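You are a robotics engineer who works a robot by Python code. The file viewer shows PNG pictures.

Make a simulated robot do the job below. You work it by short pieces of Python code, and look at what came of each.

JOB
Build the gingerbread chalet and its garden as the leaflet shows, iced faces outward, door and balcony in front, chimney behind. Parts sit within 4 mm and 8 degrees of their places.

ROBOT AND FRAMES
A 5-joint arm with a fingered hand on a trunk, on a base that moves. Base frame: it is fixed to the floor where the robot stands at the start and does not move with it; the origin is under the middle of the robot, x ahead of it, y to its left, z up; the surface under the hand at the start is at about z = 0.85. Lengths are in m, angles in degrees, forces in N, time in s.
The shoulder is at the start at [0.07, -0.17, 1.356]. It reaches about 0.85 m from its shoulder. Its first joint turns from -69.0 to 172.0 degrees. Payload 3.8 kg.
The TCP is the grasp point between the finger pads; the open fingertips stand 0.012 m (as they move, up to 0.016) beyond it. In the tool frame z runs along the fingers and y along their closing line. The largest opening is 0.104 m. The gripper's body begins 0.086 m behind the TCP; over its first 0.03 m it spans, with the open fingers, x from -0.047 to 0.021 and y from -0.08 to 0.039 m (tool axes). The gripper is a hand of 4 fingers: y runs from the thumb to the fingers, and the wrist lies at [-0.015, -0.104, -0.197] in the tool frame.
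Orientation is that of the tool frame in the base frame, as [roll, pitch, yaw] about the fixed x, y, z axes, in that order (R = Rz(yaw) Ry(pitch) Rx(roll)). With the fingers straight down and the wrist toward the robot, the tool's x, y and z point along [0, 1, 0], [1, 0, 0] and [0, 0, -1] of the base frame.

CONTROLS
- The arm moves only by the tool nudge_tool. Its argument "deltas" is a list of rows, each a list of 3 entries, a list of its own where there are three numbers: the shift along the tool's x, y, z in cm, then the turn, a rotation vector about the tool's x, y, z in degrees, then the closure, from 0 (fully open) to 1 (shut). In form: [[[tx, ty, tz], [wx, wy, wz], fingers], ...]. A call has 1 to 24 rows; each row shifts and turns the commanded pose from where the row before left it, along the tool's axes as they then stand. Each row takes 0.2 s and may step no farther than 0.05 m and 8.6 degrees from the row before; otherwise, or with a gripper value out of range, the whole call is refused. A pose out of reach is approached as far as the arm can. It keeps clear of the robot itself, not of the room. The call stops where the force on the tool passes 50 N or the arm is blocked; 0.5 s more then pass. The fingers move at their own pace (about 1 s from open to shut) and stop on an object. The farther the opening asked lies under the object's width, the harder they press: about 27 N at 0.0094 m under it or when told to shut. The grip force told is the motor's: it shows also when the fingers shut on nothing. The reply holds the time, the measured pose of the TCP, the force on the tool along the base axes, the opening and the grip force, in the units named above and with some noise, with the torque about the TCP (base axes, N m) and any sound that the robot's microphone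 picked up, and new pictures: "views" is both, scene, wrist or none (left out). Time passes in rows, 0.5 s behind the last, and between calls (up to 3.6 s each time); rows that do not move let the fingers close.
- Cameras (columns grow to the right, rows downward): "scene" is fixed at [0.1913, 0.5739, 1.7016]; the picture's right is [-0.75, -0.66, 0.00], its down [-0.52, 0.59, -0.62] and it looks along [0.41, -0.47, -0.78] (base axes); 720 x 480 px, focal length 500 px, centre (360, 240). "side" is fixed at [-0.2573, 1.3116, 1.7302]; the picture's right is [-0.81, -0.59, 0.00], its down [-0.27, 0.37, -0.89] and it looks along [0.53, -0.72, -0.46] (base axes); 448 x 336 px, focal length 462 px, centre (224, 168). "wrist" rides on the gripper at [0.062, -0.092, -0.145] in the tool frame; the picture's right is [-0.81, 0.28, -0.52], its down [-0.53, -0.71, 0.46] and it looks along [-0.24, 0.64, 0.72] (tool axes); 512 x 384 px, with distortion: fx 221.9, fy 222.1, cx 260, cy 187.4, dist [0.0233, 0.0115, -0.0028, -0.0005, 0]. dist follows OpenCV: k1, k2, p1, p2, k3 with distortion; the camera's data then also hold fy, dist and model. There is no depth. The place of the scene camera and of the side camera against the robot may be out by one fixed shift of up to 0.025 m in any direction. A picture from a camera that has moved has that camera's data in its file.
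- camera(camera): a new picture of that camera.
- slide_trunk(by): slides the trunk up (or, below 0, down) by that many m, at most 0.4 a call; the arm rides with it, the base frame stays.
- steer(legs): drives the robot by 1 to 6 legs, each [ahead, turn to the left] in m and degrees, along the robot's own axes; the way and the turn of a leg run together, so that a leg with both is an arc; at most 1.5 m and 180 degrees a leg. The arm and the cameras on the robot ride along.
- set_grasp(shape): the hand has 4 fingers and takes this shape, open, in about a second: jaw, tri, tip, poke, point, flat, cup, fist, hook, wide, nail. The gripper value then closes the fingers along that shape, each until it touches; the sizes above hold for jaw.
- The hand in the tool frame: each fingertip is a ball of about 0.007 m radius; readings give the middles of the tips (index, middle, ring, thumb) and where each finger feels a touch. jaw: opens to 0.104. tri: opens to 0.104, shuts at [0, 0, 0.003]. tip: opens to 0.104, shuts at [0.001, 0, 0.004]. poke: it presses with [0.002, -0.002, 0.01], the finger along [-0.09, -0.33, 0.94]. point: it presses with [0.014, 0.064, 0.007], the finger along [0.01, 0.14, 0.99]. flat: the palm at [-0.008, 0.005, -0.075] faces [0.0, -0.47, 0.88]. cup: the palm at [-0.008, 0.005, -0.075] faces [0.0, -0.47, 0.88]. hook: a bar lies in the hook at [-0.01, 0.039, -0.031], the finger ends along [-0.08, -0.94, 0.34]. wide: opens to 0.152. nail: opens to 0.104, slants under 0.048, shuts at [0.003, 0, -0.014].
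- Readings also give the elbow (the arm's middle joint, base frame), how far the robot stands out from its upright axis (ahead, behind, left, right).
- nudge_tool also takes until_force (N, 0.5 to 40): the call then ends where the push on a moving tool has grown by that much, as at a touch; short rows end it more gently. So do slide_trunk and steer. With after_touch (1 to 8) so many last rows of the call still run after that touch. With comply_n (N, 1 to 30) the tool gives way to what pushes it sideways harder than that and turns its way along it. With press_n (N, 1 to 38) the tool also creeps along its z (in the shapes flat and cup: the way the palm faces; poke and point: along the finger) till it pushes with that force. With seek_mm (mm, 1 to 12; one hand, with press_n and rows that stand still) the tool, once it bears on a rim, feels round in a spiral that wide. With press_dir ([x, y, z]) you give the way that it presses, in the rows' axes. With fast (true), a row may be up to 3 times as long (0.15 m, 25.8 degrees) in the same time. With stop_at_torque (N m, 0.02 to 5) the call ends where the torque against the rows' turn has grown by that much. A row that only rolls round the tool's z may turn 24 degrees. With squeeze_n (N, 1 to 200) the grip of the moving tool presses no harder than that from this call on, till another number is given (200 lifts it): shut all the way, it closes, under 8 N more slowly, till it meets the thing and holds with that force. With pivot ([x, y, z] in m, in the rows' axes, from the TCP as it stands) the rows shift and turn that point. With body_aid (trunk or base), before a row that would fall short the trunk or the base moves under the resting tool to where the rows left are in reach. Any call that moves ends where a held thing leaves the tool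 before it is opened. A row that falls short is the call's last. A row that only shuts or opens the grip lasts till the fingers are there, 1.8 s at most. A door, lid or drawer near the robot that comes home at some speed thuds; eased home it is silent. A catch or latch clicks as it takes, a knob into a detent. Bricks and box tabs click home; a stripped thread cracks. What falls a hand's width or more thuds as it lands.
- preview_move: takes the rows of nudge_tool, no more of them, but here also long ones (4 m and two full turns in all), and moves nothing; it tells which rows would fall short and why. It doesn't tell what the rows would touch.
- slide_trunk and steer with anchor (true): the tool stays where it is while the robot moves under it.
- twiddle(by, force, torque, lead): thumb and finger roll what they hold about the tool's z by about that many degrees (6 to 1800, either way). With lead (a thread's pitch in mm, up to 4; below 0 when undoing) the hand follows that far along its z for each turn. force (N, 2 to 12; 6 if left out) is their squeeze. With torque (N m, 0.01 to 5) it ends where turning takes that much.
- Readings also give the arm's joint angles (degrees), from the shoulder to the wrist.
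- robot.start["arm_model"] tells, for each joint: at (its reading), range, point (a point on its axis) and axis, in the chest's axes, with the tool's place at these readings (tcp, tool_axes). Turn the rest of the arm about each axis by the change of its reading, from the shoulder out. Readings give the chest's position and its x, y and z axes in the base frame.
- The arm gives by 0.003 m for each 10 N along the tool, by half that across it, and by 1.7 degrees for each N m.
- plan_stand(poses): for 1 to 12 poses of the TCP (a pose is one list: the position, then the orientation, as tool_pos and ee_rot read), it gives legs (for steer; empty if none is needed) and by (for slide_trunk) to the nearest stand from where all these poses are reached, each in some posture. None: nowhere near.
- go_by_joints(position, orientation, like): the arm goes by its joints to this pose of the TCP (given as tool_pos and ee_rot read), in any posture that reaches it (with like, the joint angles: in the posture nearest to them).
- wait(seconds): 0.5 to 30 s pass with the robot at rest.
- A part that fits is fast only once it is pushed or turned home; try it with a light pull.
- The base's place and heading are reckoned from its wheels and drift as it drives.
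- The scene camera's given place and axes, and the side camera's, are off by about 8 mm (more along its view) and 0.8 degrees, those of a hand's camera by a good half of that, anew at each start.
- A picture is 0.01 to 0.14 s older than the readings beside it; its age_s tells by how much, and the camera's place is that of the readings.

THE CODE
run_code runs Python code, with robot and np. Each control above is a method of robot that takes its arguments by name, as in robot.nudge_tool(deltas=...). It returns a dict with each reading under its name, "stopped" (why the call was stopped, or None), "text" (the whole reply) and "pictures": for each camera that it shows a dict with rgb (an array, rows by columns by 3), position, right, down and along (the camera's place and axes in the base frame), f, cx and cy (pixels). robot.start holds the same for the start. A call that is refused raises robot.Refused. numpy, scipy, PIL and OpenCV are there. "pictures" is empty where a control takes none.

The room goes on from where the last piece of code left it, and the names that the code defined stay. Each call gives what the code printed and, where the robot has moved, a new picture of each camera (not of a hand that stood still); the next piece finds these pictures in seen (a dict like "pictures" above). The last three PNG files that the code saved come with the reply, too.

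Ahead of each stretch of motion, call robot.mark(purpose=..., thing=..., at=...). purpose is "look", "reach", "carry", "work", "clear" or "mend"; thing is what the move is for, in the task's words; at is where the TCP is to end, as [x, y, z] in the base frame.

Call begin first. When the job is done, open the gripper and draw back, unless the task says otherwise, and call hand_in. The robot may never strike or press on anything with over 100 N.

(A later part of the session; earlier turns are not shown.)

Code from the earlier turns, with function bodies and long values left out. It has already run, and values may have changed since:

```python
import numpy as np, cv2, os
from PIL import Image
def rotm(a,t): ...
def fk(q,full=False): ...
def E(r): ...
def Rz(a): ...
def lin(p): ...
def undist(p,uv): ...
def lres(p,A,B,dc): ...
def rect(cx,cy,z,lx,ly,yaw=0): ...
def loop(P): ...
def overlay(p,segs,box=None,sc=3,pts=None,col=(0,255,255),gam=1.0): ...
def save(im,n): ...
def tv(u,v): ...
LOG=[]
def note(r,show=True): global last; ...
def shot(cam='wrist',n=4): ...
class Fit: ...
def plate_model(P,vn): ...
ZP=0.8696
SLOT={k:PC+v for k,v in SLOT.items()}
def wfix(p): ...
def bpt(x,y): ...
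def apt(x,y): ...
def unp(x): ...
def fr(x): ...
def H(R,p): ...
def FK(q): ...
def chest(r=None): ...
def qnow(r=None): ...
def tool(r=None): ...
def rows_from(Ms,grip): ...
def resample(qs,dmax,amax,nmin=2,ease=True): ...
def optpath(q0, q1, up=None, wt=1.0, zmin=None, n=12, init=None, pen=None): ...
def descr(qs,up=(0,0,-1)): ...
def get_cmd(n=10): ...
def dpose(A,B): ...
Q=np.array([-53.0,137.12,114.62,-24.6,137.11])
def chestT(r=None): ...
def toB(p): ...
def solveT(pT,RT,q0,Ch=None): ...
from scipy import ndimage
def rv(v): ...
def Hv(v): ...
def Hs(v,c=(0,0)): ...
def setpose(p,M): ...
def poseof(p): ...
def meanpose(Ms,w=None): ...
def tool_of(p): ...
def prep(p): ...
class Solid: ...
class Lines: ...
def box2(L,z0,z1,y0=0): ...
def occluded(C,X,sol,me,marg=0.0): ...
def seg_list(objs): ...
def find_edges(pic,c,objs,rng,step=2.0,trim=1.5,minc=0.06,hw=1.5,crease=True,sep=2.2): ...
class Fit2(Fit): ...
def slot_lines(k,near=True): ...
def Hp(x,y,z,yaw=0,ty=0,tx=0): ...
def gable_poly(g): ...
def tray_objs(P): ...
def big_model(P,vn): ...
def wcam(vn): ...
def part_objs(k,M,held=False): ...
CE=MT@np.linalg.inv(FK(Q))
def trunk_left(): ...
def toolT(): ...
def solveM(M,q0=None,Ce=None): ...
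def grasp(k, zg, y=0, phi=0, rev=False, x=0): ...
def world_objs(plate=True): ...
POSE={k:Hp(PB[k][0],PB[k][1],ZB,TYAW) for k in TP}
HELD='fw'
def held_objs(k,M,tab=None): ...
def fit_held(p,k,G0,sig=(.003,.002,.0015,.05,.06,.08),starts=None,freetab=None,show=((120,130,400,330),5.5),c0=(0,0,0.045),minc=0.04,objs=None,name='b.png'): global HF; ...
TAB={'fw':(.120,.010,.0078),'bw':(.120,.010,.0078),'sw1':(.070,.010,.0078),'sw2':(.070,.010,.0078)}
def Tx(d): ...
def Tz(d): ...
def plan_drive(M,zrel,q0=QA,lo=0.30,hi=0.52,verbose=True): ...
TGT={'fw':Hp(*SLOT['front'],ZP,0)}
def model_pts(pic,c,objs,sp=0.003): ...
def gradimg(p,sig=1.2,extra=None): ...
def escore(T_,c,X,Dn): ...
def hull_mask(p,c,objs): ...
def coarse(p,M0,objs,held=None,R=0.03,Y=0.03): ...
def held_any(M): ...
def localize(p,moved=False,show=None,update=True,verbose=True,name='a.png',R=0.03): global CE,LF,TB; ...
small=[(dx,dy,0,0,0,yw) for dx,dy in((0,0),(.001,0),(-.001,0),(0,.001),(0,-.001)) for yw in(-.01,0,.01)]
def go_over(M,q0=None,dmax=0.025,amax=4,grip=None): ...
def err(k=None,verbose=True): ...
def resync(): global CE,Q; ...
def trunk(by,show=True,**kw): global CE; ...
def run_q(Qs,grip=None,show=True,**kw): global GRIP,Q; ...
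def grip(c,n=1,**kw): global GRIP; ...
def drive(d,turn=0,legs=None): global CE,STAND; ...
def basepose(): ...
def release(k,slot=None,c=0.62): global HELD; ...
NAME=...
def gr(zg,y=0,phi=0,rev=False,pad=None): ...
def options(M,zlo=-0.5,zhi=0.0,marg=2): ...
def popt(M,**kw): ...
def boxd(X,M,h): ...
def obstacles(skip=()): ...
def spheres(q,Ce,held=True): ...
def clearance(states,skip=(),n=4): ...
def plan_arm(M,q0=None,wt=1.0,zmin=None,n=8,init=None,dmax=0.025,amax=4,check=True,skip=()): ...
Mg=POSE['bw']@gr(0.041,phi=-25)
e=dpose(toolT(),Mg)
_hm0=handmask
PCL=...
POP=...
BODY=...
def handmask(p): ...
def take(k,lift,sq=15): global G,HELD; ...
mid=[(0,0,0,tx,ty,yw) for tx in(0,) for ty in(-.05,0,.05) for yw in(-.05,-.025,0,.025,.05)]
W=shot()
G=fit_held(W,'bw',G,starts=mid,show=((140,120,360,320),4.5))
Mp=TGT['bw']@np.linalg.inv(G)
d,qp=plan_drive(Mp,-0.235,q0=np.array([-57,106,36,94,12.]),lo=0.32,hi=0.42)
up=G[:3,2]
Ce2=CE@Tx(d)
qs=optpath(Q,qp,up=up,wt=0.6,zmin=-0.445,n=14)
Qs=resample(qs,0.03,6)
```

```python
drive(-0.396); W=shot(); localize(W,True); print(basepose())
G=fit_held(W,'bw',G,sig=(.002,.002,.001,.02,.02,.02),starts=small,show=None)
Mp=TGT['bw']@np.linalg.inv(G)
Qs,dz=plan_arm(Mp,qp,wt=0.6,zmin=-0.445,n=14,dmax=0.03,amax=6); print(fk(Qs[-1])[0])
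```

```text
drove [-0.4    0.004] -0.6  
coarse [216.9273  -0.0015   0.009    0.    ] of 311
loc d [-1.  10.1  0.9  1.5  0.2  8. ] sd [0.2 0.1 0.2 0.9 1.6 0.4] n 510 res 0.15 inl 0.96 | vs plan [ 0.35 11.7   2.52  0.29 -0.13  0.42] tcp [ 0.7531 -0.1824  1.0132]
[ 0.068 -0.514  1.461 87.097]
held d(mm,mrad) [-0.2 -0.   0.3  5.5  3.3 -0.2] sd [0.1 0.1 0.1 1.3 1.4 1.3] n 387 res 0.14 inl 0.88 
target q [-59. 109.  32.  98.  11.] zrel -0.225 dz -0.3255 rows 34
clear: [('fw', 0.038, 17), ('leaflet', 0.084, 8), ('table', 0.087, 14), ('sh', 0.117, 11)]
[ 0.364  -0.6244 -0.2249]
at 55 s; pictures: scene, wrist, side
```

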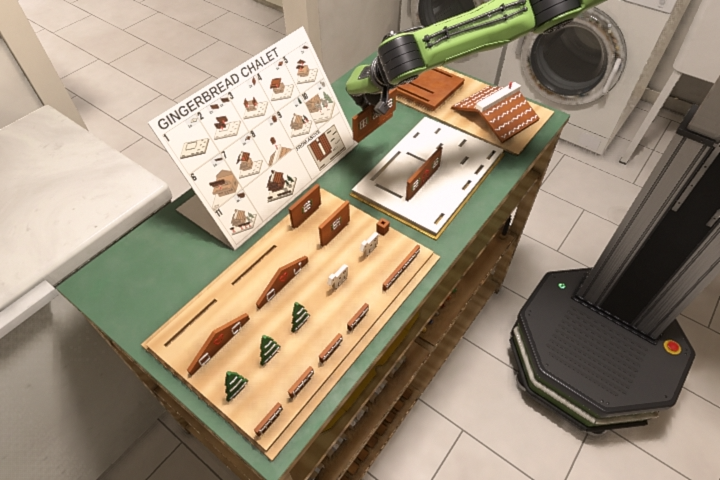

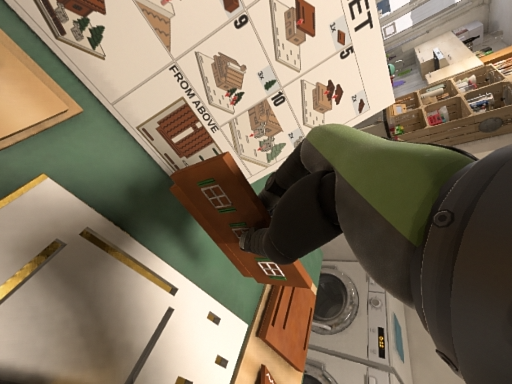

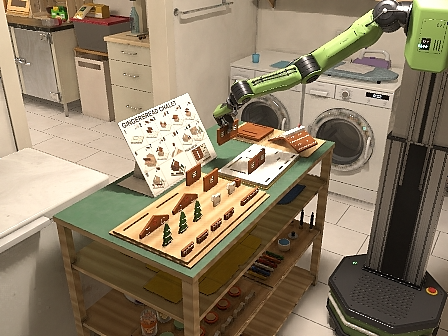

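```python
CAL=[W]
k=len(Qs)//2
run_q(resample(Qs[:k+1],0.03,6)); W=shot(); localize(W,True,R=0.012); CAL.append(W)
run_q(resample(Qs[k:],0.03,6)); W=shot(); localize(W,True,R=0.012,show=(None,2)); CAL.append(W)
G=fit_held(W,'bw',G,sig=(.002,.002,.001,.02,.02,.02),starts=small,show=None); err()
tb,_=err(verbose=False); clearance([(Q,Tz(s_)@CE) for s_ in np.linspace(0,-tb[2]+0.012,8)],n=6)
```

```text
arm 18 rows; joints-cmd [-0.2  0.2  0.1  0.2  0.4] F [0.7, 0.3, -0.8] gap 0.0001 
coarse [476.5843   0.0015   0.0015   0.    ] of 775
loc d [-0.2  0.9  0.9 -2.2 -4.1 -1. ] sd [0.1 0.  0.1 0.3 0.4 0.1] n 1046 res 0.21 inl 0.89 | vs plan [-0.07  2.51 -1.07 -0.38  0.06 -0.03] tcp [ 0.692  -0.1685  1.0174]
arm 18 rows; joints-cmd [ 0.1  0.   0.2 -0.2  0.1] F [-0.1, 0.4, -1.3] gap 0.0001 
coarse [552.9028   0.0015   0.0015   0.    ] of 797
loc d [ 1.  -0.1  0.2  0.4  1.  -3.8] sd [0.2 0.2 0.1 0.5 0.7 0.2] n 824 res 0.17 inl 0.93 | vs plan [ 0.9  -0.16 -0.17  0.24  0.24 -0.17] tcp [ 0.711  -0.1777  1.2356]
held d(mm,mrad) [  0.8  -1.5   0.9 -45.9   1.6 -68. ] sd [0.2 0.1 0.2 1.5 1.7 1.6] n 363 res 0.22 inl 0.77 
tab bottom vs slot mm (across,along,up) [ -0.24  -7.75 313.47] rot deg [-2.53  0.08 -4.13]
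clear: [('table', 0.009, 7), ('fw', 0.052, 7), ('leaflet', 0.079, 7), ('sw2', 0.116, 7), ('sw1', 0.117, 7), ('sh', 0.122, 7)]
at 63 s; pictures: scene, wrist, side, a.png
```

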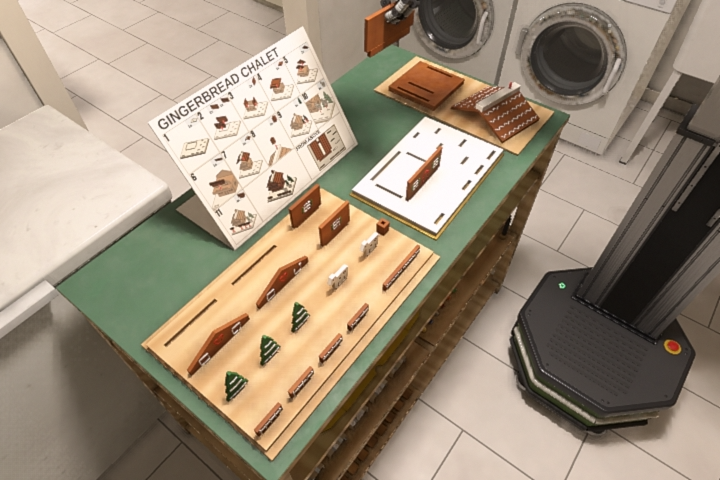

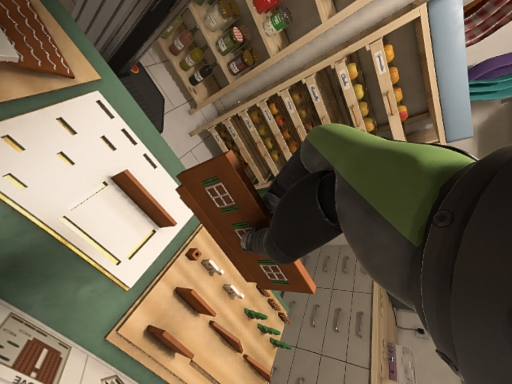

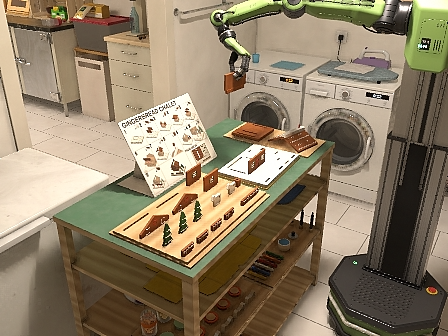

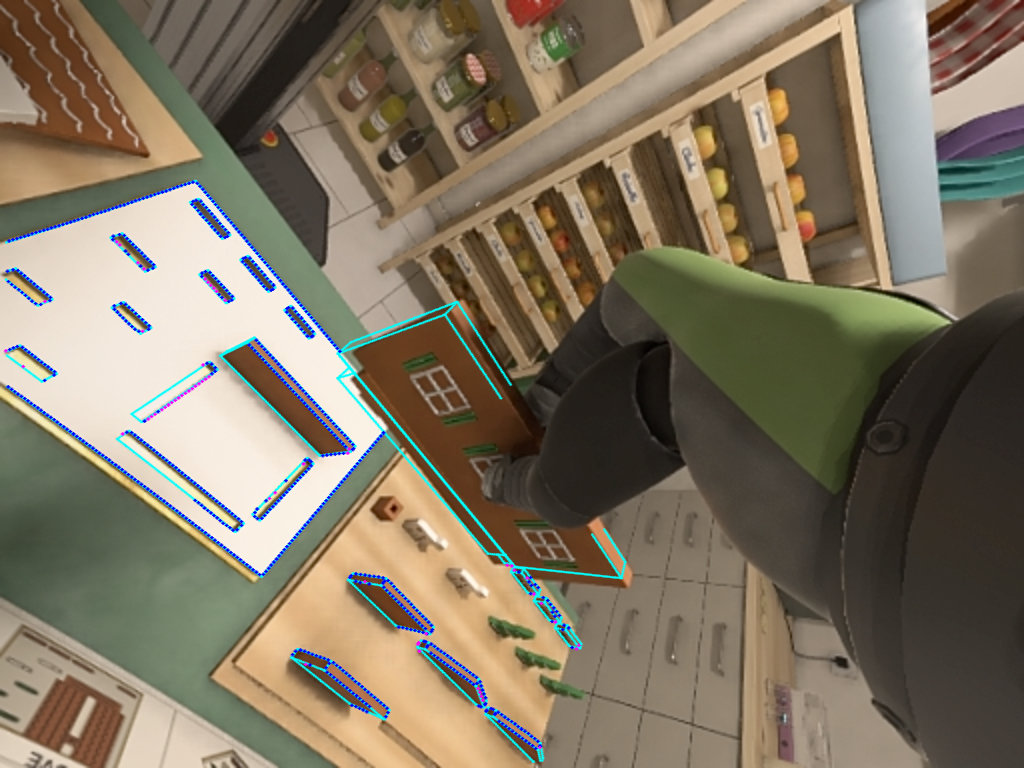

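```python
for r in LOG[-7:]: print(r['clock'],r['finger_gap'],r['grip_force'],r['fingertips'],r.get('touch'))
G=fit_held(W,'bw',G,sig=(.003,.003,.002,.05,.05,.05),starts=mid,show=((150,130,350,310),5)); err(); print(G)
```

```text
47.9 0.0382 0.1 [[0.0054, 0.0274, 0.0046], [-0.0116, 0.0268, 0.0044], [-0.0278, 0.0269, -0.0003], [-0.0001, -0.0288, 0.0035]] None
49.6 0.0382 0.1 [[0.0054, 0.0274, 0.0046], [-0.0116, 0.0268, 0.0044], [-0.0278, 0.0269, -0.0003], [-0.0001, -0.0288, 0.0035]] None
51.3 0.0023 15.5 [[0.006, 0.0056, 0.0054], [-0.0112, 0.005, 0.0026], [-0.028, 0.0025, 0.001], [-0.0001, -0.0132, 0.0036]] [[0.0066, 0.0014, 0.0049], [-0.0115, -0.0012, 0.0031], [-0.0285, -0.0032, 0.0023], [0.0004, -0.0083, 0.0022]]
53.0 0.0007 14.3 [[0.006, 0.0056, 0.0054], [-0.0109, 0.0034, 0.0027], [-0.0269, 0.0003, 0.0013], [0.0013, -0.0133, 0.003]] [[0.007, 0.0009, 0.005], [-0.0099, -0.0012, 0.0029], [-0.0258, -0.0049, 0.001], [0.0002, -0.0071, 0.0022]]
55.3 0.0001 15.5 [[0.006, 0.0056, 0.0054], [-0.0109, 0.0034, 0.0027], [-0.0269, 0.0003, 0.0013], [0.0011, -0.0123, 0.0026]] [[0.0067, 0.0008, 0.0054], [-0.0099, -0.0012, 0.0036], [-0.0264, -0.004, 0.0013], [0.0001, -0.0087, 0.0034]]
59.3 0.0001 15.1 [[0.0076, 0.0041, 0.0049], [-0.0096, 0.0036, 0.0039], [-0.0279, 0.0018, 0.0005], [0.0016, -0.0134, 0.0026]] [[0.0079, -0.0003, 0.0048], [-0.0102, -0.0016, 0.0033], [-0.0267, -0.0025, 0.0005], [0.0009, -0.0085, 0.0031]]
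63.3 0.0001 15.0 [[0.0022, 0.0063, 0.0048], [-0.0101, 0.0047, 0.0028], [-0.0273, 0.002, -0.0007], [0.0004, -0.0122, 0.0033]] [[0.0023, 0.0022, 0.0049], [-0.0077, -0.0001, 0.0029], [-0.0263, -0.0037, -0.0005], [-0.0009, -0.0065, 0.0032]]
held d(mm,mrad) [ 0.1 -0.  -0.1 -0.9  0.  -1.1] sd [0.2 0.1 0.2 1.5 1.7 1.6] n 360 res 0.23 inl 0.77 
tab bottom vs slot mm (across,along,up) [ -0.14  -7.84 313.39] rot deg [-2.59  0.09 -4.19]
[[-0.2115  0.91   -0.3567  0.0123]
 [ 0.9765  0.2124 -0.0372 -0.0015]
 [ 0.0419 -0.3561 -0.9335  0.0392]
 [ 0.      0.      0.      1.    ]]
at 63 s; pictures: b.png
```

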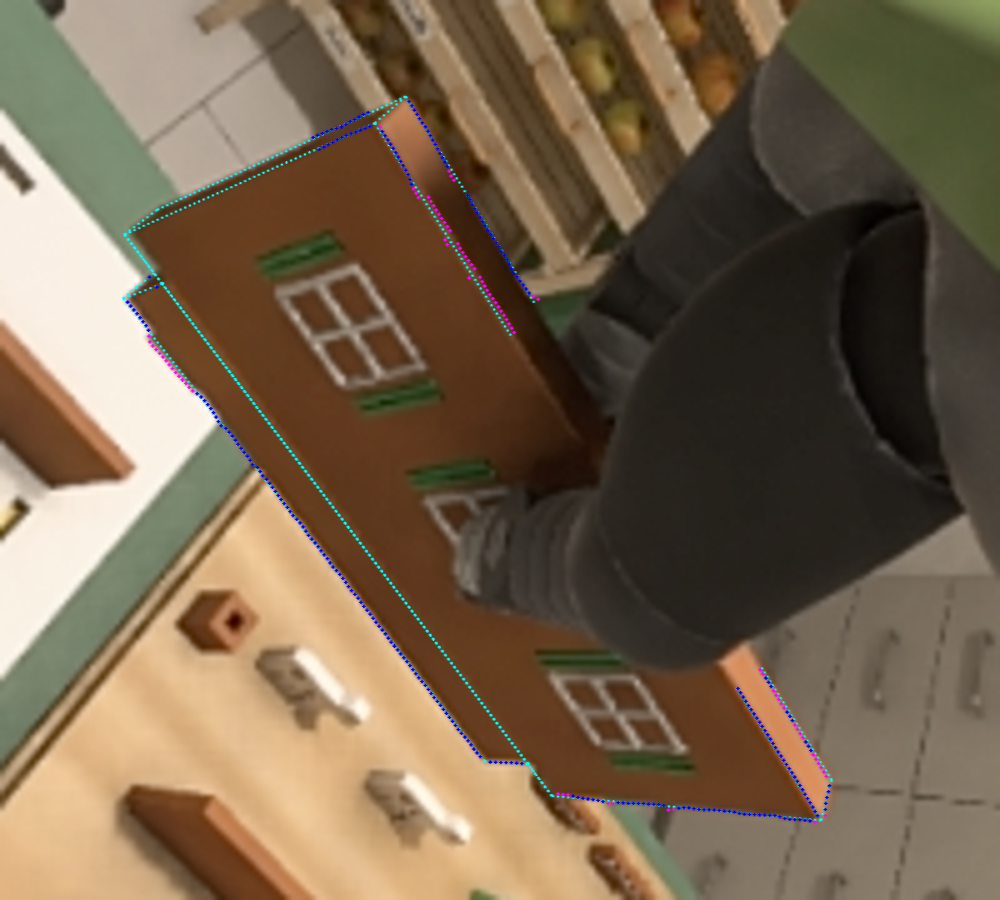

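```python
Mp=TGT['bw']@np.linalg.inv(G); popt(Mp)
Qs,dz=plan_arm(Mp); print(fk(Q)[0],fk(Qs[-1])[0])
```

```text
yrel -0.625
  x 0.348 z -0.227 marg 2 drive 0.011 [-64. 110.  29. 103.   7.]
target q [-62. 112.  25. 108.  10.] zrel -0.191 dz -0.3586 rows 4
clear: [('leaflet', 0.244, 0), ('fw', 0.267, 0), ('sw2', 0.283, 0), ('sw1', 0.284, 0)]
[ 0.3651 -0.6241 -0.2247] [ 0.3595 -0.6246 -0.1912]
at 63 s; pictures: none, as the robot has not moved
```

```python
run_q(Qs); trunk(dz+0.0119+0.010)
W=shot(); localize(W); CAL.append(W)
G=fit_held(W,'bw',G,sig=(.002,.002,.001,.02,.02,.02),starts=small,show=((130,120,360,320),4.5)); err(); print(last['fingertips'])
```

```text
arm 4 rows; joints-cmd [-0.   0.  -0.2  0.3  0.3] F [-0.6, -0.1, 0.2] gap 0.0004 
trunk -0.3367 F [0.3, -0.3, -1.2] M [-0.02, 0.0, 0.02] gap 0.0 up left 0.364  
loc d [-0.5 -0.2 -0.5  0.9 -0.1  3.2] sd [0.  0.  0.1 0.2 0.4 0.2] n 909 res 0.23 inl 0.77 | vs plan [-0.41  0.96  1.88 -0.17 -0.04 -0.  ] tcp [ 0.7108 -0.1824  0.9343]
held d(mm,mrad) [ 0.4  0.4 -0.2 30.6 38.4 58.8] sd [0.1 0.1 0.1 1.3 1.7 1.4] n 380 res 0.23 inl 0.79 
tab bottom vs slot mm (across,along,up) [-1.4   1.23 11.74] rot deg [1.92 2.23 3.37]
[[0.0045, 0.006, 0.0046], [-0.0101, 0.0047, 0.0028], [-0.0262, 0.0023, -0.0014], [-0.001, -0.0124, 0.003]]
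at 69 s; pictures: scene, wrist, side, b.png
```

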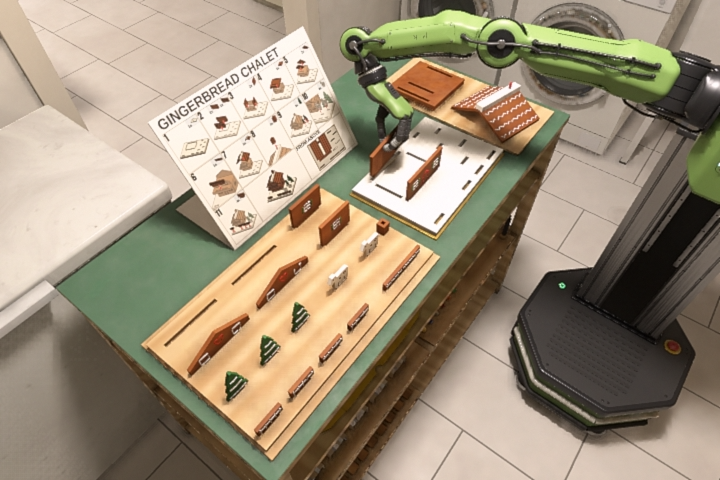

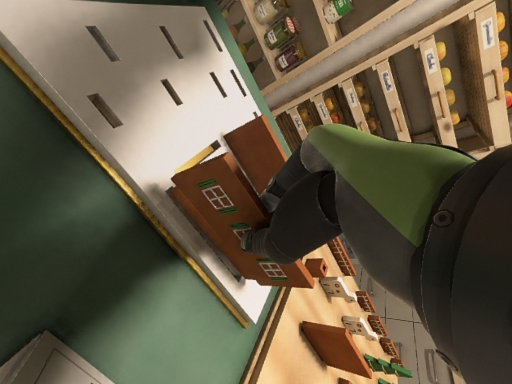

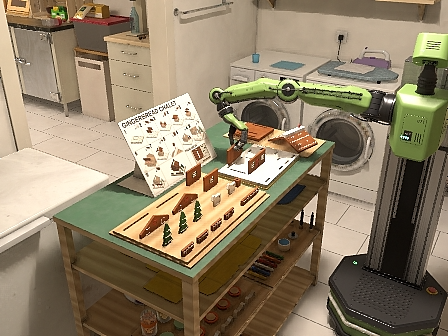

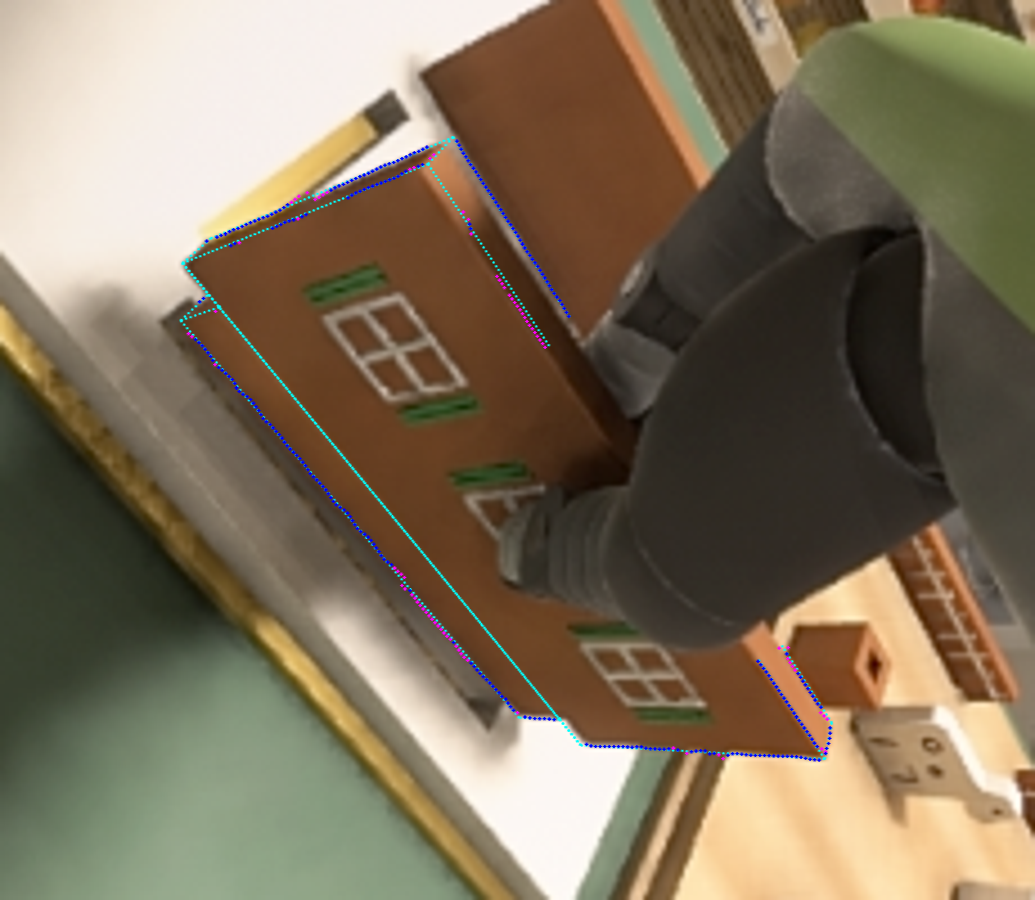

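```python
for i in range(2):
    r=note(robot.wait(seconds=1.0),False); print(r['clock'],r['grip_force'],r['fingertips'],r.get('mean force'))
    W=shot(n=3); localize(W); G=fit_held(W,'bw',G,sig=(.002,.002,.001,.02,.02,.02),starts=small,show=None); err()
```

```text
70.1 15.1 [[0.0045, 0.006, 0.0046], [-0.0101, 0.0047, 0.0028], [-0.0262, 0.0023, -0.0014], [-0.001, -0.0124, 0.003]] [0.6, -0.08, -0.99]
loc d [ 0.   0.3 -0.5  0.8 -1.1  0.5] sd [0.  0.  0.1 0.2 0.4 0.2] n 917 res 0.22 inl 0.77 | vs plan [-0.3  -0.18 -0.28 -0.06  0.1   0.03] tcp [ 0.7105 -0.1826  0.934 ]
held d(mm,mrad) [-0.1  0.  -0.  -1.1 -0.4  0.8] sd [0.1 0.1 0.1 1.3 1.7 1.3] n 387 res 0.25 inl 0.78 
tab bottom vs slot mm (across,along,up) [-1.04  1.43 11.44] rot deg [1.92 2.11 3.44]
71.1 15.0 [[0.0038, 0.0043, 0.0049], [-0.0106, 0.0055, 0.003], [-0.0262, 0.0023, -0.0014], [-0.001, -0.0124, 0.003]] [0.02, 0.02, -0.77]
loc d [-0.1 -0.  -0.5  0.7 -0.6  0.2] sd [0.  0.  0.1 0.2 0.4 0.2] n 914 res 0.23 inl 0.76 | vs plan [ 0.01 -0.02 -0.1   0.01  0.   -0.  ] tcp [ 0.7105 -0.1826  0.9339]
held d(mm,mrad) [ -0.5   0.2  -0.5 -12.6 -19.1   9.9] sd [0.1 0.1 0.1 1.3 1.7 1.4] n 390 res 0.32 inl 0.73 
tab bottom vs slot mm (across,along,up) [-0.49  1.02 10.86] rot deg [1.23 0.98 3.99]
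at 71 s; pictures: scene, wrist, side
```

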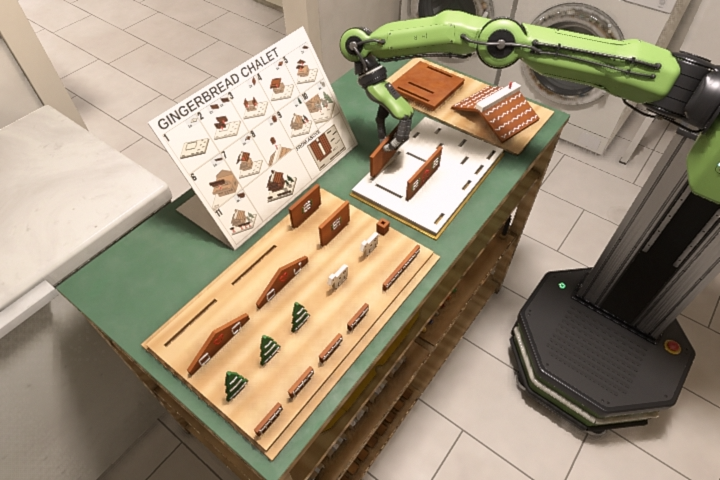

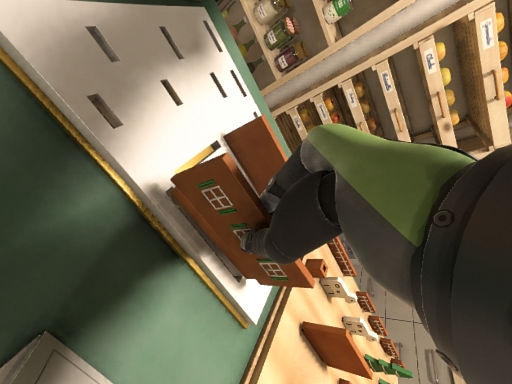

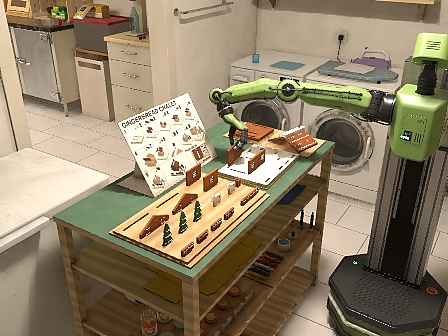

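```python
a=HF.show('W',(160,140,330,300),5,gam=0.6)
b=np.array(Image.fromarray((255*(W['rgb']/255.)**0.6).astype(np.uint8)).crop((160,140,330,300)).resize((850,800),Image.BICUBIC))
save(np.hstack([a,b]),'a.png')
fr_=[robot.camera(camera='wrist')['pictures']['wrist'] for _ in range(3)]
print([f_['age_s'] for f_ in fr_],[np.abs(fr_[0]['rgb'][150:290,170:310].astype(float)-f_['rgb'][150:290,170:310]).max() for f_ in fr_])
print(last.get('touch'))
```

```text
[0.047, 0.047, 0.047] [np.float64(0.0), np.float64(20.0), np.float64(26.0)]
[[0.0054, 0.0007, 0.0054], [-0.0103, -0.0012, 0.0024], [-0.0274, -0.0031, -0.001], [-0.0005, -0.0076, 0.0034]]
at 71 s; pictures: a.png
```

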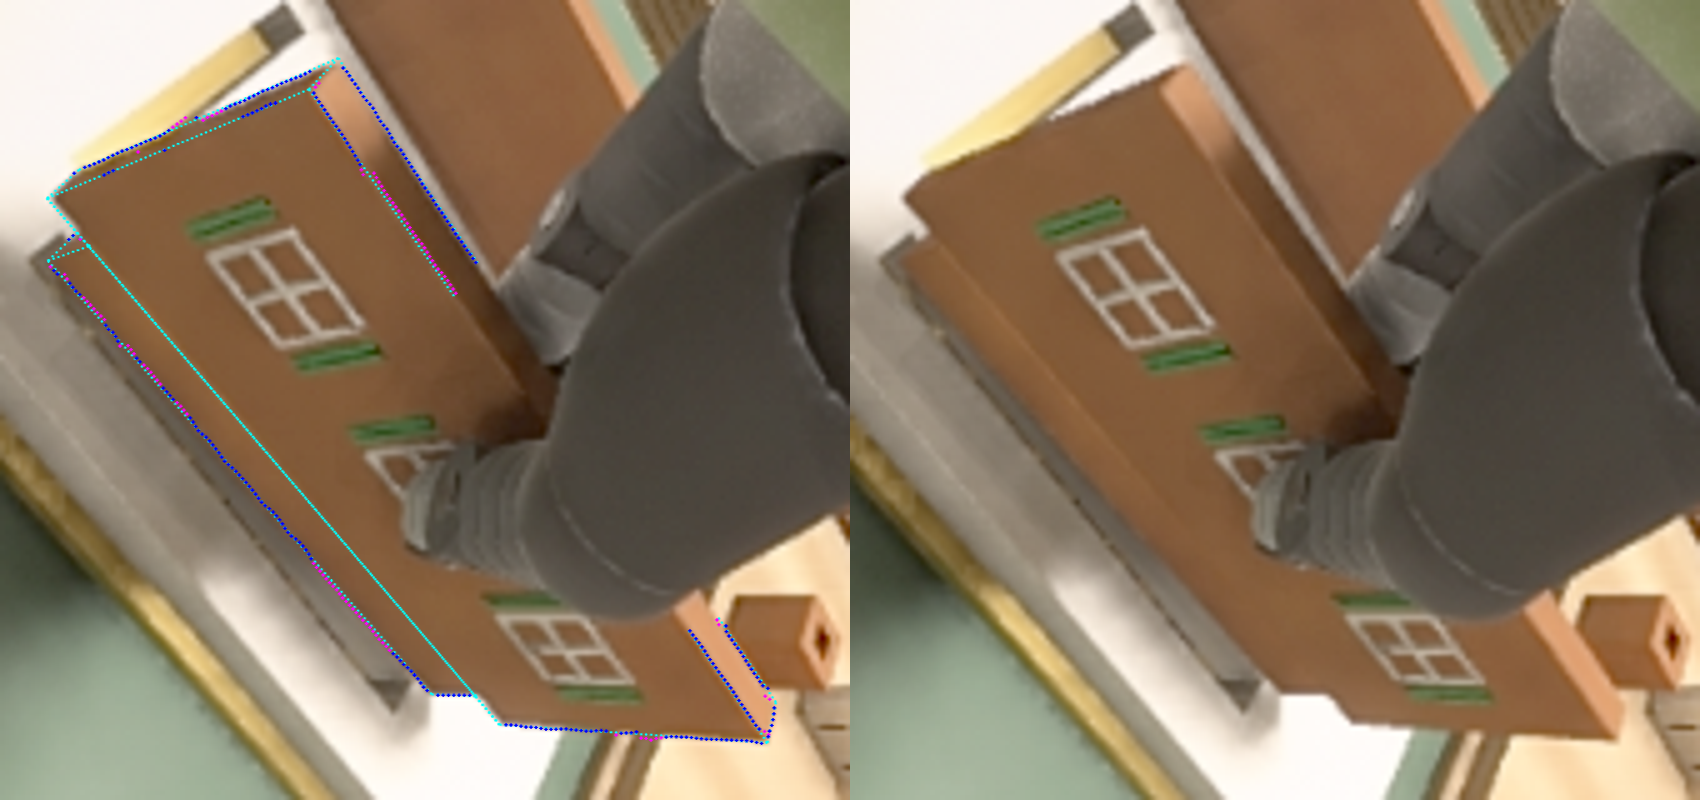

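```python
def tilt_target(k,rho,along=0,across=0,yaw=0,pitch=0):
    c=Tz(-TAB[k][1]); return TGT[k]@H(np.eye(3),[across,along,0])@c@H(Rz(yaw)@rotm([0,1,0],np.radians(pitch))@rotm([1,0,0],np.radians(rho)),[0,0,0])@np.linalg.inv(c)@np.linalg.inv(G)
for rho in(-3,-2,-1,0,1,2,3):
    try: q,dz=solveM(tilt_target('bw',rho)); print(rho,q.round(1),'then trunk',round(dz,4))
    except AssertionError as e: print(rho,'no')
```

```text
-3 [-58.2 107.8  32.5  99.1   9.2] then trunk 0.0141
-2 [-58.5 108.6  31.5 100.3  10.2] then trunk 0.0083
-1 [-58.9 109.3  30.3 101.7  11.2] then trunk 0.0016
0 [-59.1 110.1  28.9 103.3  12.2] then trunk -0.0063
1 [-59.3 111.   27.2 105.2  13.4] then trunk -0.0162
2 [-59.4 112.   25.  107.8  14.7] then trunk -0.03
3 no
at 71 s; pictures: none, as the robot has not moved
```

```python
q,dz=solveM(tilt_target('bw',1.2)); run_q(resample([Q,q],0.01,2))
W=shot(); localize(W); G=fit_held(W,'bw',G,sig=(.002,.002,.001,.02,.02,.02),starts=small,show=((150,130,340,310),4.5)); err(); print(last['fingertips'])
```

```text
arm 5 rows; joints-cmd [-0.2  0.1  0.1  0.1 -0.1] F [0.1, 0.5, 0.2] gap 0.0 
loc d [-0.1  0.2  0.4  0.7 -0.7  0.6] sd [0.  0.  0.1 0.2 0.4 0.2] n 883 res 0.25 inl 0.80 | vs plan [-0.32  0.99  0.13 -0.13 -0.15  0.29] tcp [ 0.7105 -0.1804  0.9298]
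held d(mm,mrad) [-0.2  0.   0.2  1.8  5.2  2.9] sd [0.1 0.1 0.1 1.3 2.  1.5] n 392 res 0.32 inl 0.67 
tab bottom vs slot mm (across,along,up) [-0.3  -0.77  6.93] rot deg [1.43 0.45 0.46]
[[0.0038, 0.0043, 0.0049], [-0.0106, 0.0055, 0.003], [-0.0262, 0.0023, -0.0014], [-0.001, -0.0124, 0.003]]
at 73 s; pictures: scene, wrist, side, b.png
```

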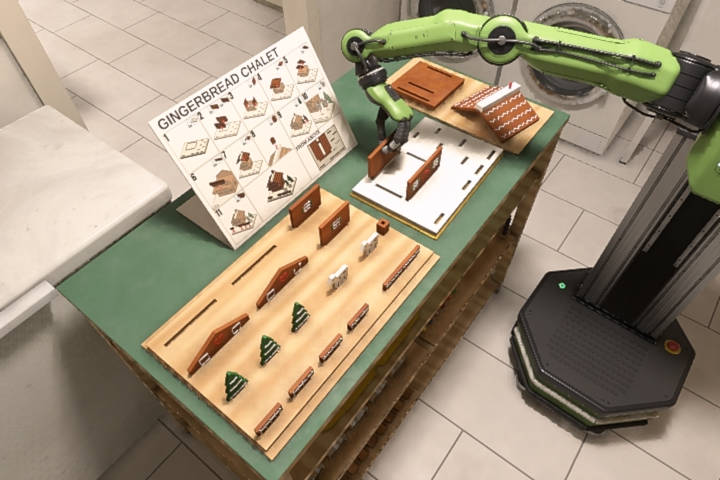

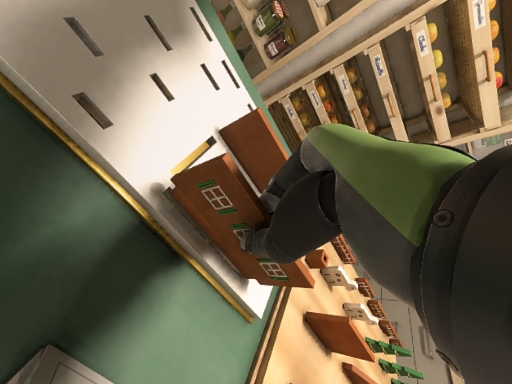

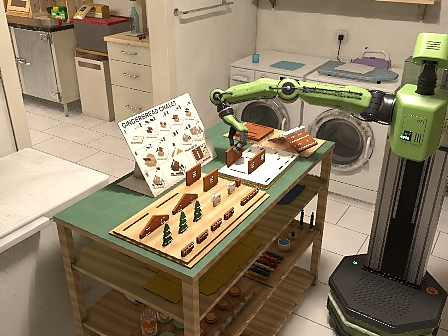

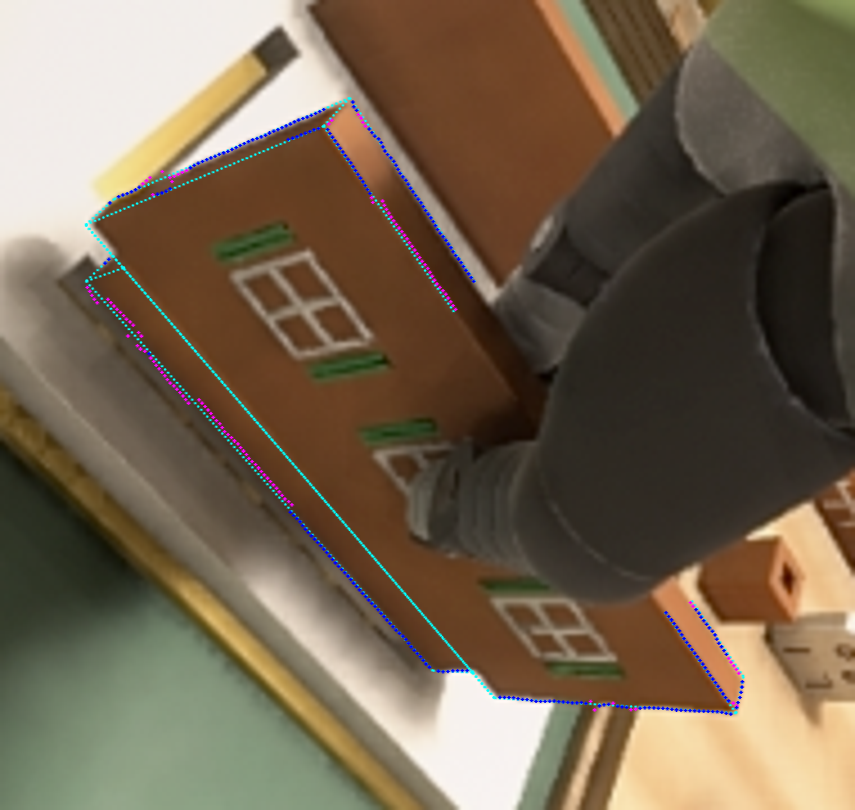

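```python
r=trunk(-0.0069-0.0119-0.002,until_force=4)
W=shot(); localize(W); G=fit_held(W,'bw',G,sig=(.002,.002,.001,.02,.02,.02),starts=small,show=((150,130,340,310),4)); err()
```

```text
trunk -0.0208 F [0.1, -2.1, 1.7] M [0.05, 0.0, 0.01] gap 0.0 up left 0.385  
loc d [-0.5  0.   0.5  0.  -0.5  0.1] sd [0.  0.  0.1 0.3 0.4 0.2] n 777 res 0.23 inl 0.82 | vs plan [-0.04 -0.89  1.55  0.05  0.01  0.02] tcp [ 0.7105 -0.1813  0.9106]
held d(mm,mrad) [ -0.1   0.4   0.4 -24.8  -1.6  -4.9] sd [0.2 0.1 0.1 1.4 2.  1.6] n 315 res 0.24 inl 0.71 
tab bottom vs slot mm (across,along,up) [ -0.3   -0.98 -11.94] rot deg [-0.04  0.35  0.2 ]
at 75 s; pictures: scene, wrist, side, b.png
```

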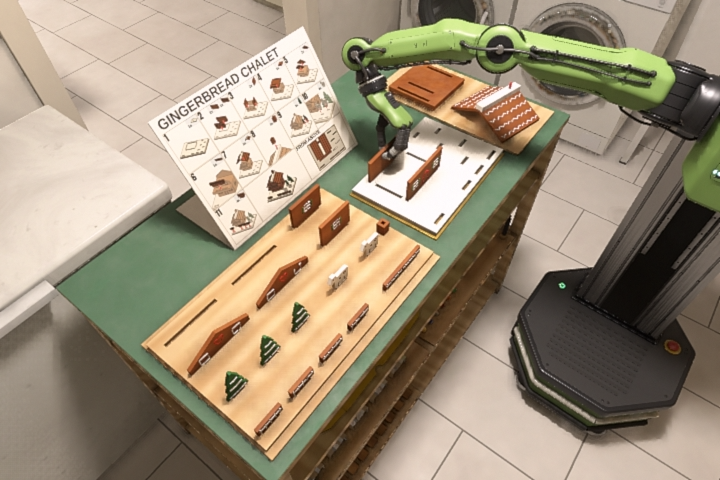

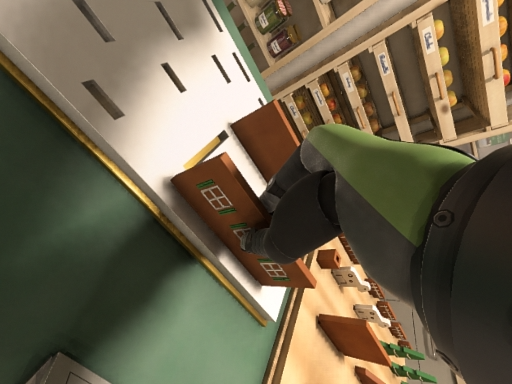

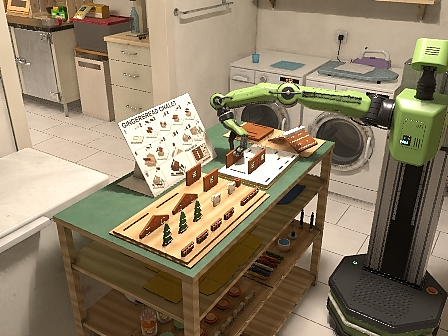

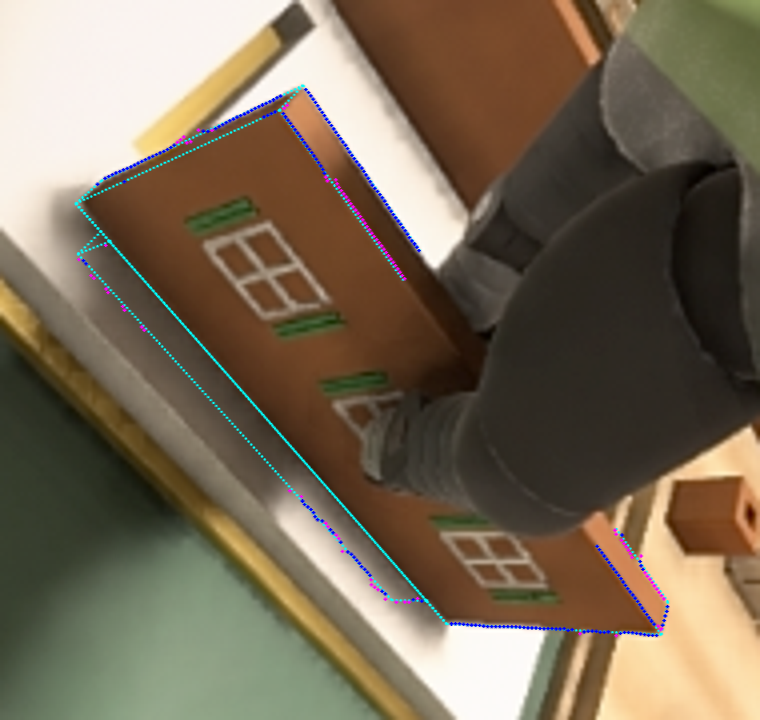

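```python
release('bw','back'); trunk(0.085)
W=shot(); localize(W); CAL.append(W)
TGT['sw2']=Hp(*SLOT['left'],ZP,-np.pi/2); TGT['sw1']=Hp(*SLOT['right'],ZP,np.pi/2)
PAD=H(Rz(0),[0,-0.0012,0])
robot.mark(purpose='reach',thing=NAME['sw2'],at=toB(POSE['sw2'][:3,3]+[0,0,0.048]))
r=note(robot.set_grasp(shape='tri'),False); GRIP=0.0; print(r['fingertips'],r['finger_gap'])
for ph in(10,15,20):
    print('phi',-ph); popt(POSE['sw2']@gr(0.048,phi=-ph,rev=True))
print('place'); popt(TGT['sw2']@gr(0.048,phi=-15,rev=True),zlo=-0.42)
```

```text
grip 0.62 gap 0.0392 Fg 0.1 F [-0.08, -0.71, 1.08] M [0.02, 0.04, -0.02] touch None  
trunk 0.0850 F [-0.5, 0.1, -0.2] M [-0.04, 0.03, -0.01] gap 0.0395 up left 0.3  
loc d [ 0.5 -0.5 -0.  -0.4 -1.2 -1.2] sd [0.  0.1 0.1 0.4 0.4 0.2] n 1098 res 0.18 inl 0.91 | vs plan [-0.11  0.08 -2.46 -0.09  0.04 -0.05] tcp [ 0.7103 -0.1812  0.9931]
[[0.0094, 0.058, 0.0036], [-0.0091, 0.0596, 0.0036], [-0.0245, -0.0068, -0.0535], [0.0007, -0.0574, 0.0025]] 0.0967
phi -10
 yrel -0.585
  x 0.377 z -0.274 marg 4 drive 0.218 [-62. 113.  44.  88.  28.]
  x 0.379 z -0.269 marg 4 drive 0.215 [-62. 113.  43.  88.  28.]
  x 0.388 z -0.251 marg 5 drive 0.206 [-61. 114.  41.  90.  30.]
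  x 0.400 z -0.223 marg 7 drive 0.195 [-59. 116.  38.  94.  32.]
  x 0.413 z -0.162 marg 10 drive 0.181 [-56. 119.  32. 102.  36.]
  x 0.414 z -0.107 marg 5 drive 0.181 [-54. 121.  25. 110.  39.]
phi -15
 yrel -0.585
  x 0.353 z -0.319 marg 4 drive 0.241 [-62. 107.  50.  80.  20.]
  x 0.353 z -0.318 marg 4 drive 0.241 [-62. 107.  50.  80.  20.]
  x 0.372 z -0.293 marg 6 drive 0.222 [-60. 109.  48.  82.  23.]
  x 0.383 z -0.276 marg 7 drive 0.211 [-59. 111.  46.  84.  25.]
  x 0.388 z -0.267 marg 7 drive 0.206 [-59. 111.  45.  85.  26.]
  x 0.412 z -0.211 marg 11 drive 0.182 [-55. 115.  40.  92.  31.]
  x 0.413 z -0.207 marg 11 drive 0.181 [-55. 115.  40.  92.  31.]
  x 0.414 z -0.206 marg 11 drive 0.181 [-55. 115.  40.  92.  31.]
  x 0.417 z -0.193 marg 12 drive 0.177 [-54. 116.  38.  94.  32.]
  x 0.418 z -0.063 marg 2 drive 0.176 [-48. 122.  23. 113.  40.]
phi -20
 yrel -0.585
  x 0.326 z -0.353 marg 4 drive 0.268 [-62. 101.  53.  75.  13.]
  x 0.348 z -0.331 marg 6 drive 0.246 [-60. 104.  52.  77.  16.]
  x 0.351 z -0.328 marg 6 drive 0.243 [-60. 104.  52.  77.  16.]
  x 0.368 z -0.309 marg 8 drive 0.227 [-58. 106.  51.  79.  19.]
  x 0.389 z -0.278 marg 10 drive 0.206 [-56. 108.  48.  81.  22.]
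  x 0.404 z -0.251 marg 12 drive 0.191 [-54. 110.  46.  84.  25.]
  x 0.416 z -0.223 marg 13 drive 0.178 [-53. 112.  44.  87.  27.]
  x 0.421 z -0.210 marg 14 drive 0.174 [-52. 113.  43.  88.  28.]
  x 0.424 z -0.039 marg 4 drive 0.171 [-43. 121.  24. 111.  39.]
  x 0.425 z -0.195 marg 15 drive 0.169 [-51. 114.  42.  90.  29.]
place
 yrel -0.573
  x 0.432 z -0.393 marg 12 drive -0.006 [-54. 104.  87.  -8.  92.]
  x 0.439 z -0.388 marg 12 drive -0.013 [-54. 105.  87.  -7.  94.]
  x 0.485 z -0.356 marg 10 drive -0.059 [-56. 114.  82.  -3. 103.]
  x 0.492 z -0.351 marg 10 drive -0.065 [-56. 115.  81.  -2. 104.]
  x 0.514 z -0.335 marg 9 drive -0.088 [-57. 119.  78.   0. 108.]
  x 0.534 z -0.319 marg 8 drive -0.108 [-58. 123.  75.   3. 112.]
  x 0.538 z -0.317 marg 8 drive -0.112 [-58. 123.  74.   4. 112.]
  x 0.582 z -0.278 marg 6 drive -0.155 [-60. 130.  66.  11. 119.]
  x 0.589 z -0.271 marg 6 drive -0.163 [-60. 131.  64.  13. 120.]
  x 0.592 z -0.268 marg 5 drive -0.166 [-61. 131.  63.  14. 120.]
  x 0.627 z -0.224 marg 4 drive -0.200 [-62. 136.  53.  23. 125.]
  x 0.636 z -0.209 marg 3 drive -0.210 [-63. 137.  49.  26. 127.]
  x 0.656 z -0.163 marg 2 drive -0.229 [-64. 140.  39.  35. 130.]
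at 79 s; pictures: scene, wrist, side
```

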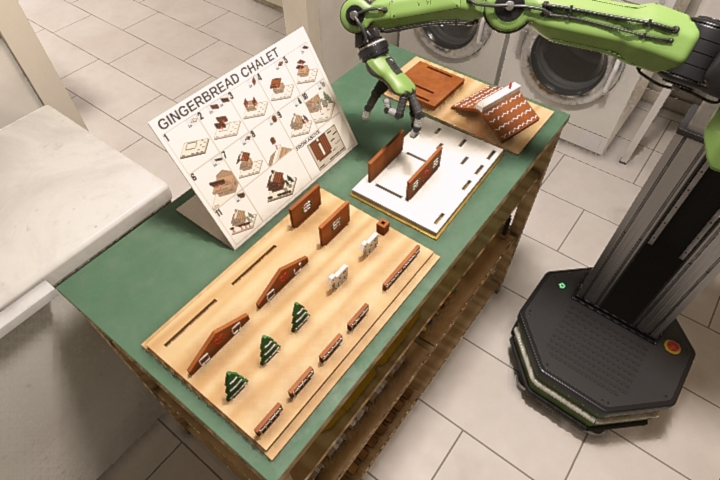

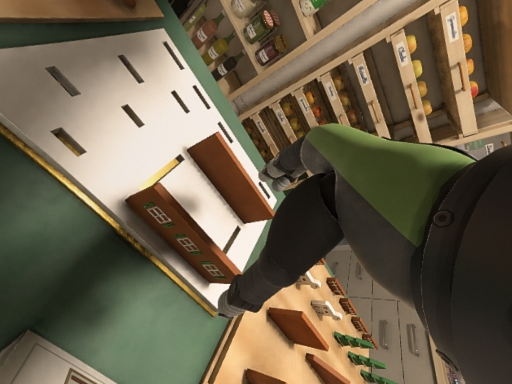

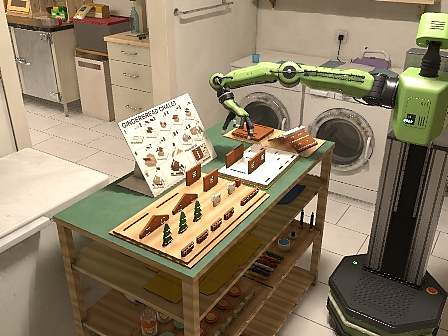

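```python
def ride(d,minc=0.015):
    assert clearance([(Q,CE@Tx(s_)) for s_ in np.linspace(0,d,max(3,int(abs(d)/0.02)))])>minc
    drive(d*1.008); W=shot(); localize(W,True); print('base',basepose()); return W
def descend_to(Mg,tol=2.0,skip=()):
    W=shot(); localize(W); e=dpose(toolT(),Mg); print('to grasp',e)
    assert np.abs(e[:2]).max()<tol and np.abs(e[3:]).max()<1.5
    assert clearance([(Q,Tz(s_)@CE) for s_ in np.linspace(0,e[2]/1000,6)],skip)>0.002
    trunk(e[2]/1000); W=shot(); localize(W); print('at grasp',dpose(toolT(),Mg)); return W
Mg=POSE['sw2']@gr(0.047,phi=-15,rev=True)
d,qp=plan_drive(Mg,-0.24,q0=np.array([-58,112,44,87,28.]),lo=0.36,hi=0.42)
ride(d)
Qs,dz=plan_arm(Mg,qp,wt=0.1,dmax=0.03,amax=5); assert plan_arm.c>0.008
run_q(Qs,0.62); W=descend_to(Mg); print(last['fingertips'])
```

```text
drive 0.194 q [-57. 113.  43.  88.  28.] zrel -0.243 xrel 0.400 yrel -0.585
clear: [('sw2', 0.05, 8), ('sw1', 0.054, 8), ('fw', 0.061, 0), ('bw', 0.069, 4)]
drove [ 0.199 -0.002] -0.4  
coarse [453.9372  -0.003    0.0015   0.0075] of 904
loc d [-1.7  2.4  0.1 -1.6 -1.   4.8] sd [0.  0.1 0.1 0.3 0.4 0.2] n 860 res 0.23 inl 0.87 | vs plan [-3.03  2.8   0.96  0.03 -0.04  0.29] tcp [0.7217 0.0165 0.994 ]
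base [ 0.08  -0.311  1.191 87.007]
target q [-57. 112.  44.  87.  27.] zrel -0.252 dz -0.0179 rows 5
clear: [('sh', 0.003, 5), ('sw1', 0.009, 4), ('sw2', 0.026, 5), ('table', 0.054, 5)]
Traceback (most recent call last):
  File "code52", line 13, in <module>
    Qs,dz=plan_arm(Mg,qp,wt=0.1,dmax=0.03,amax=5); assert plan_arm.c>0.008
                                                          ^^^^^^^^^^^^^^^^
AssertionError
at 81 s; pictures: scene, wrist, side
```

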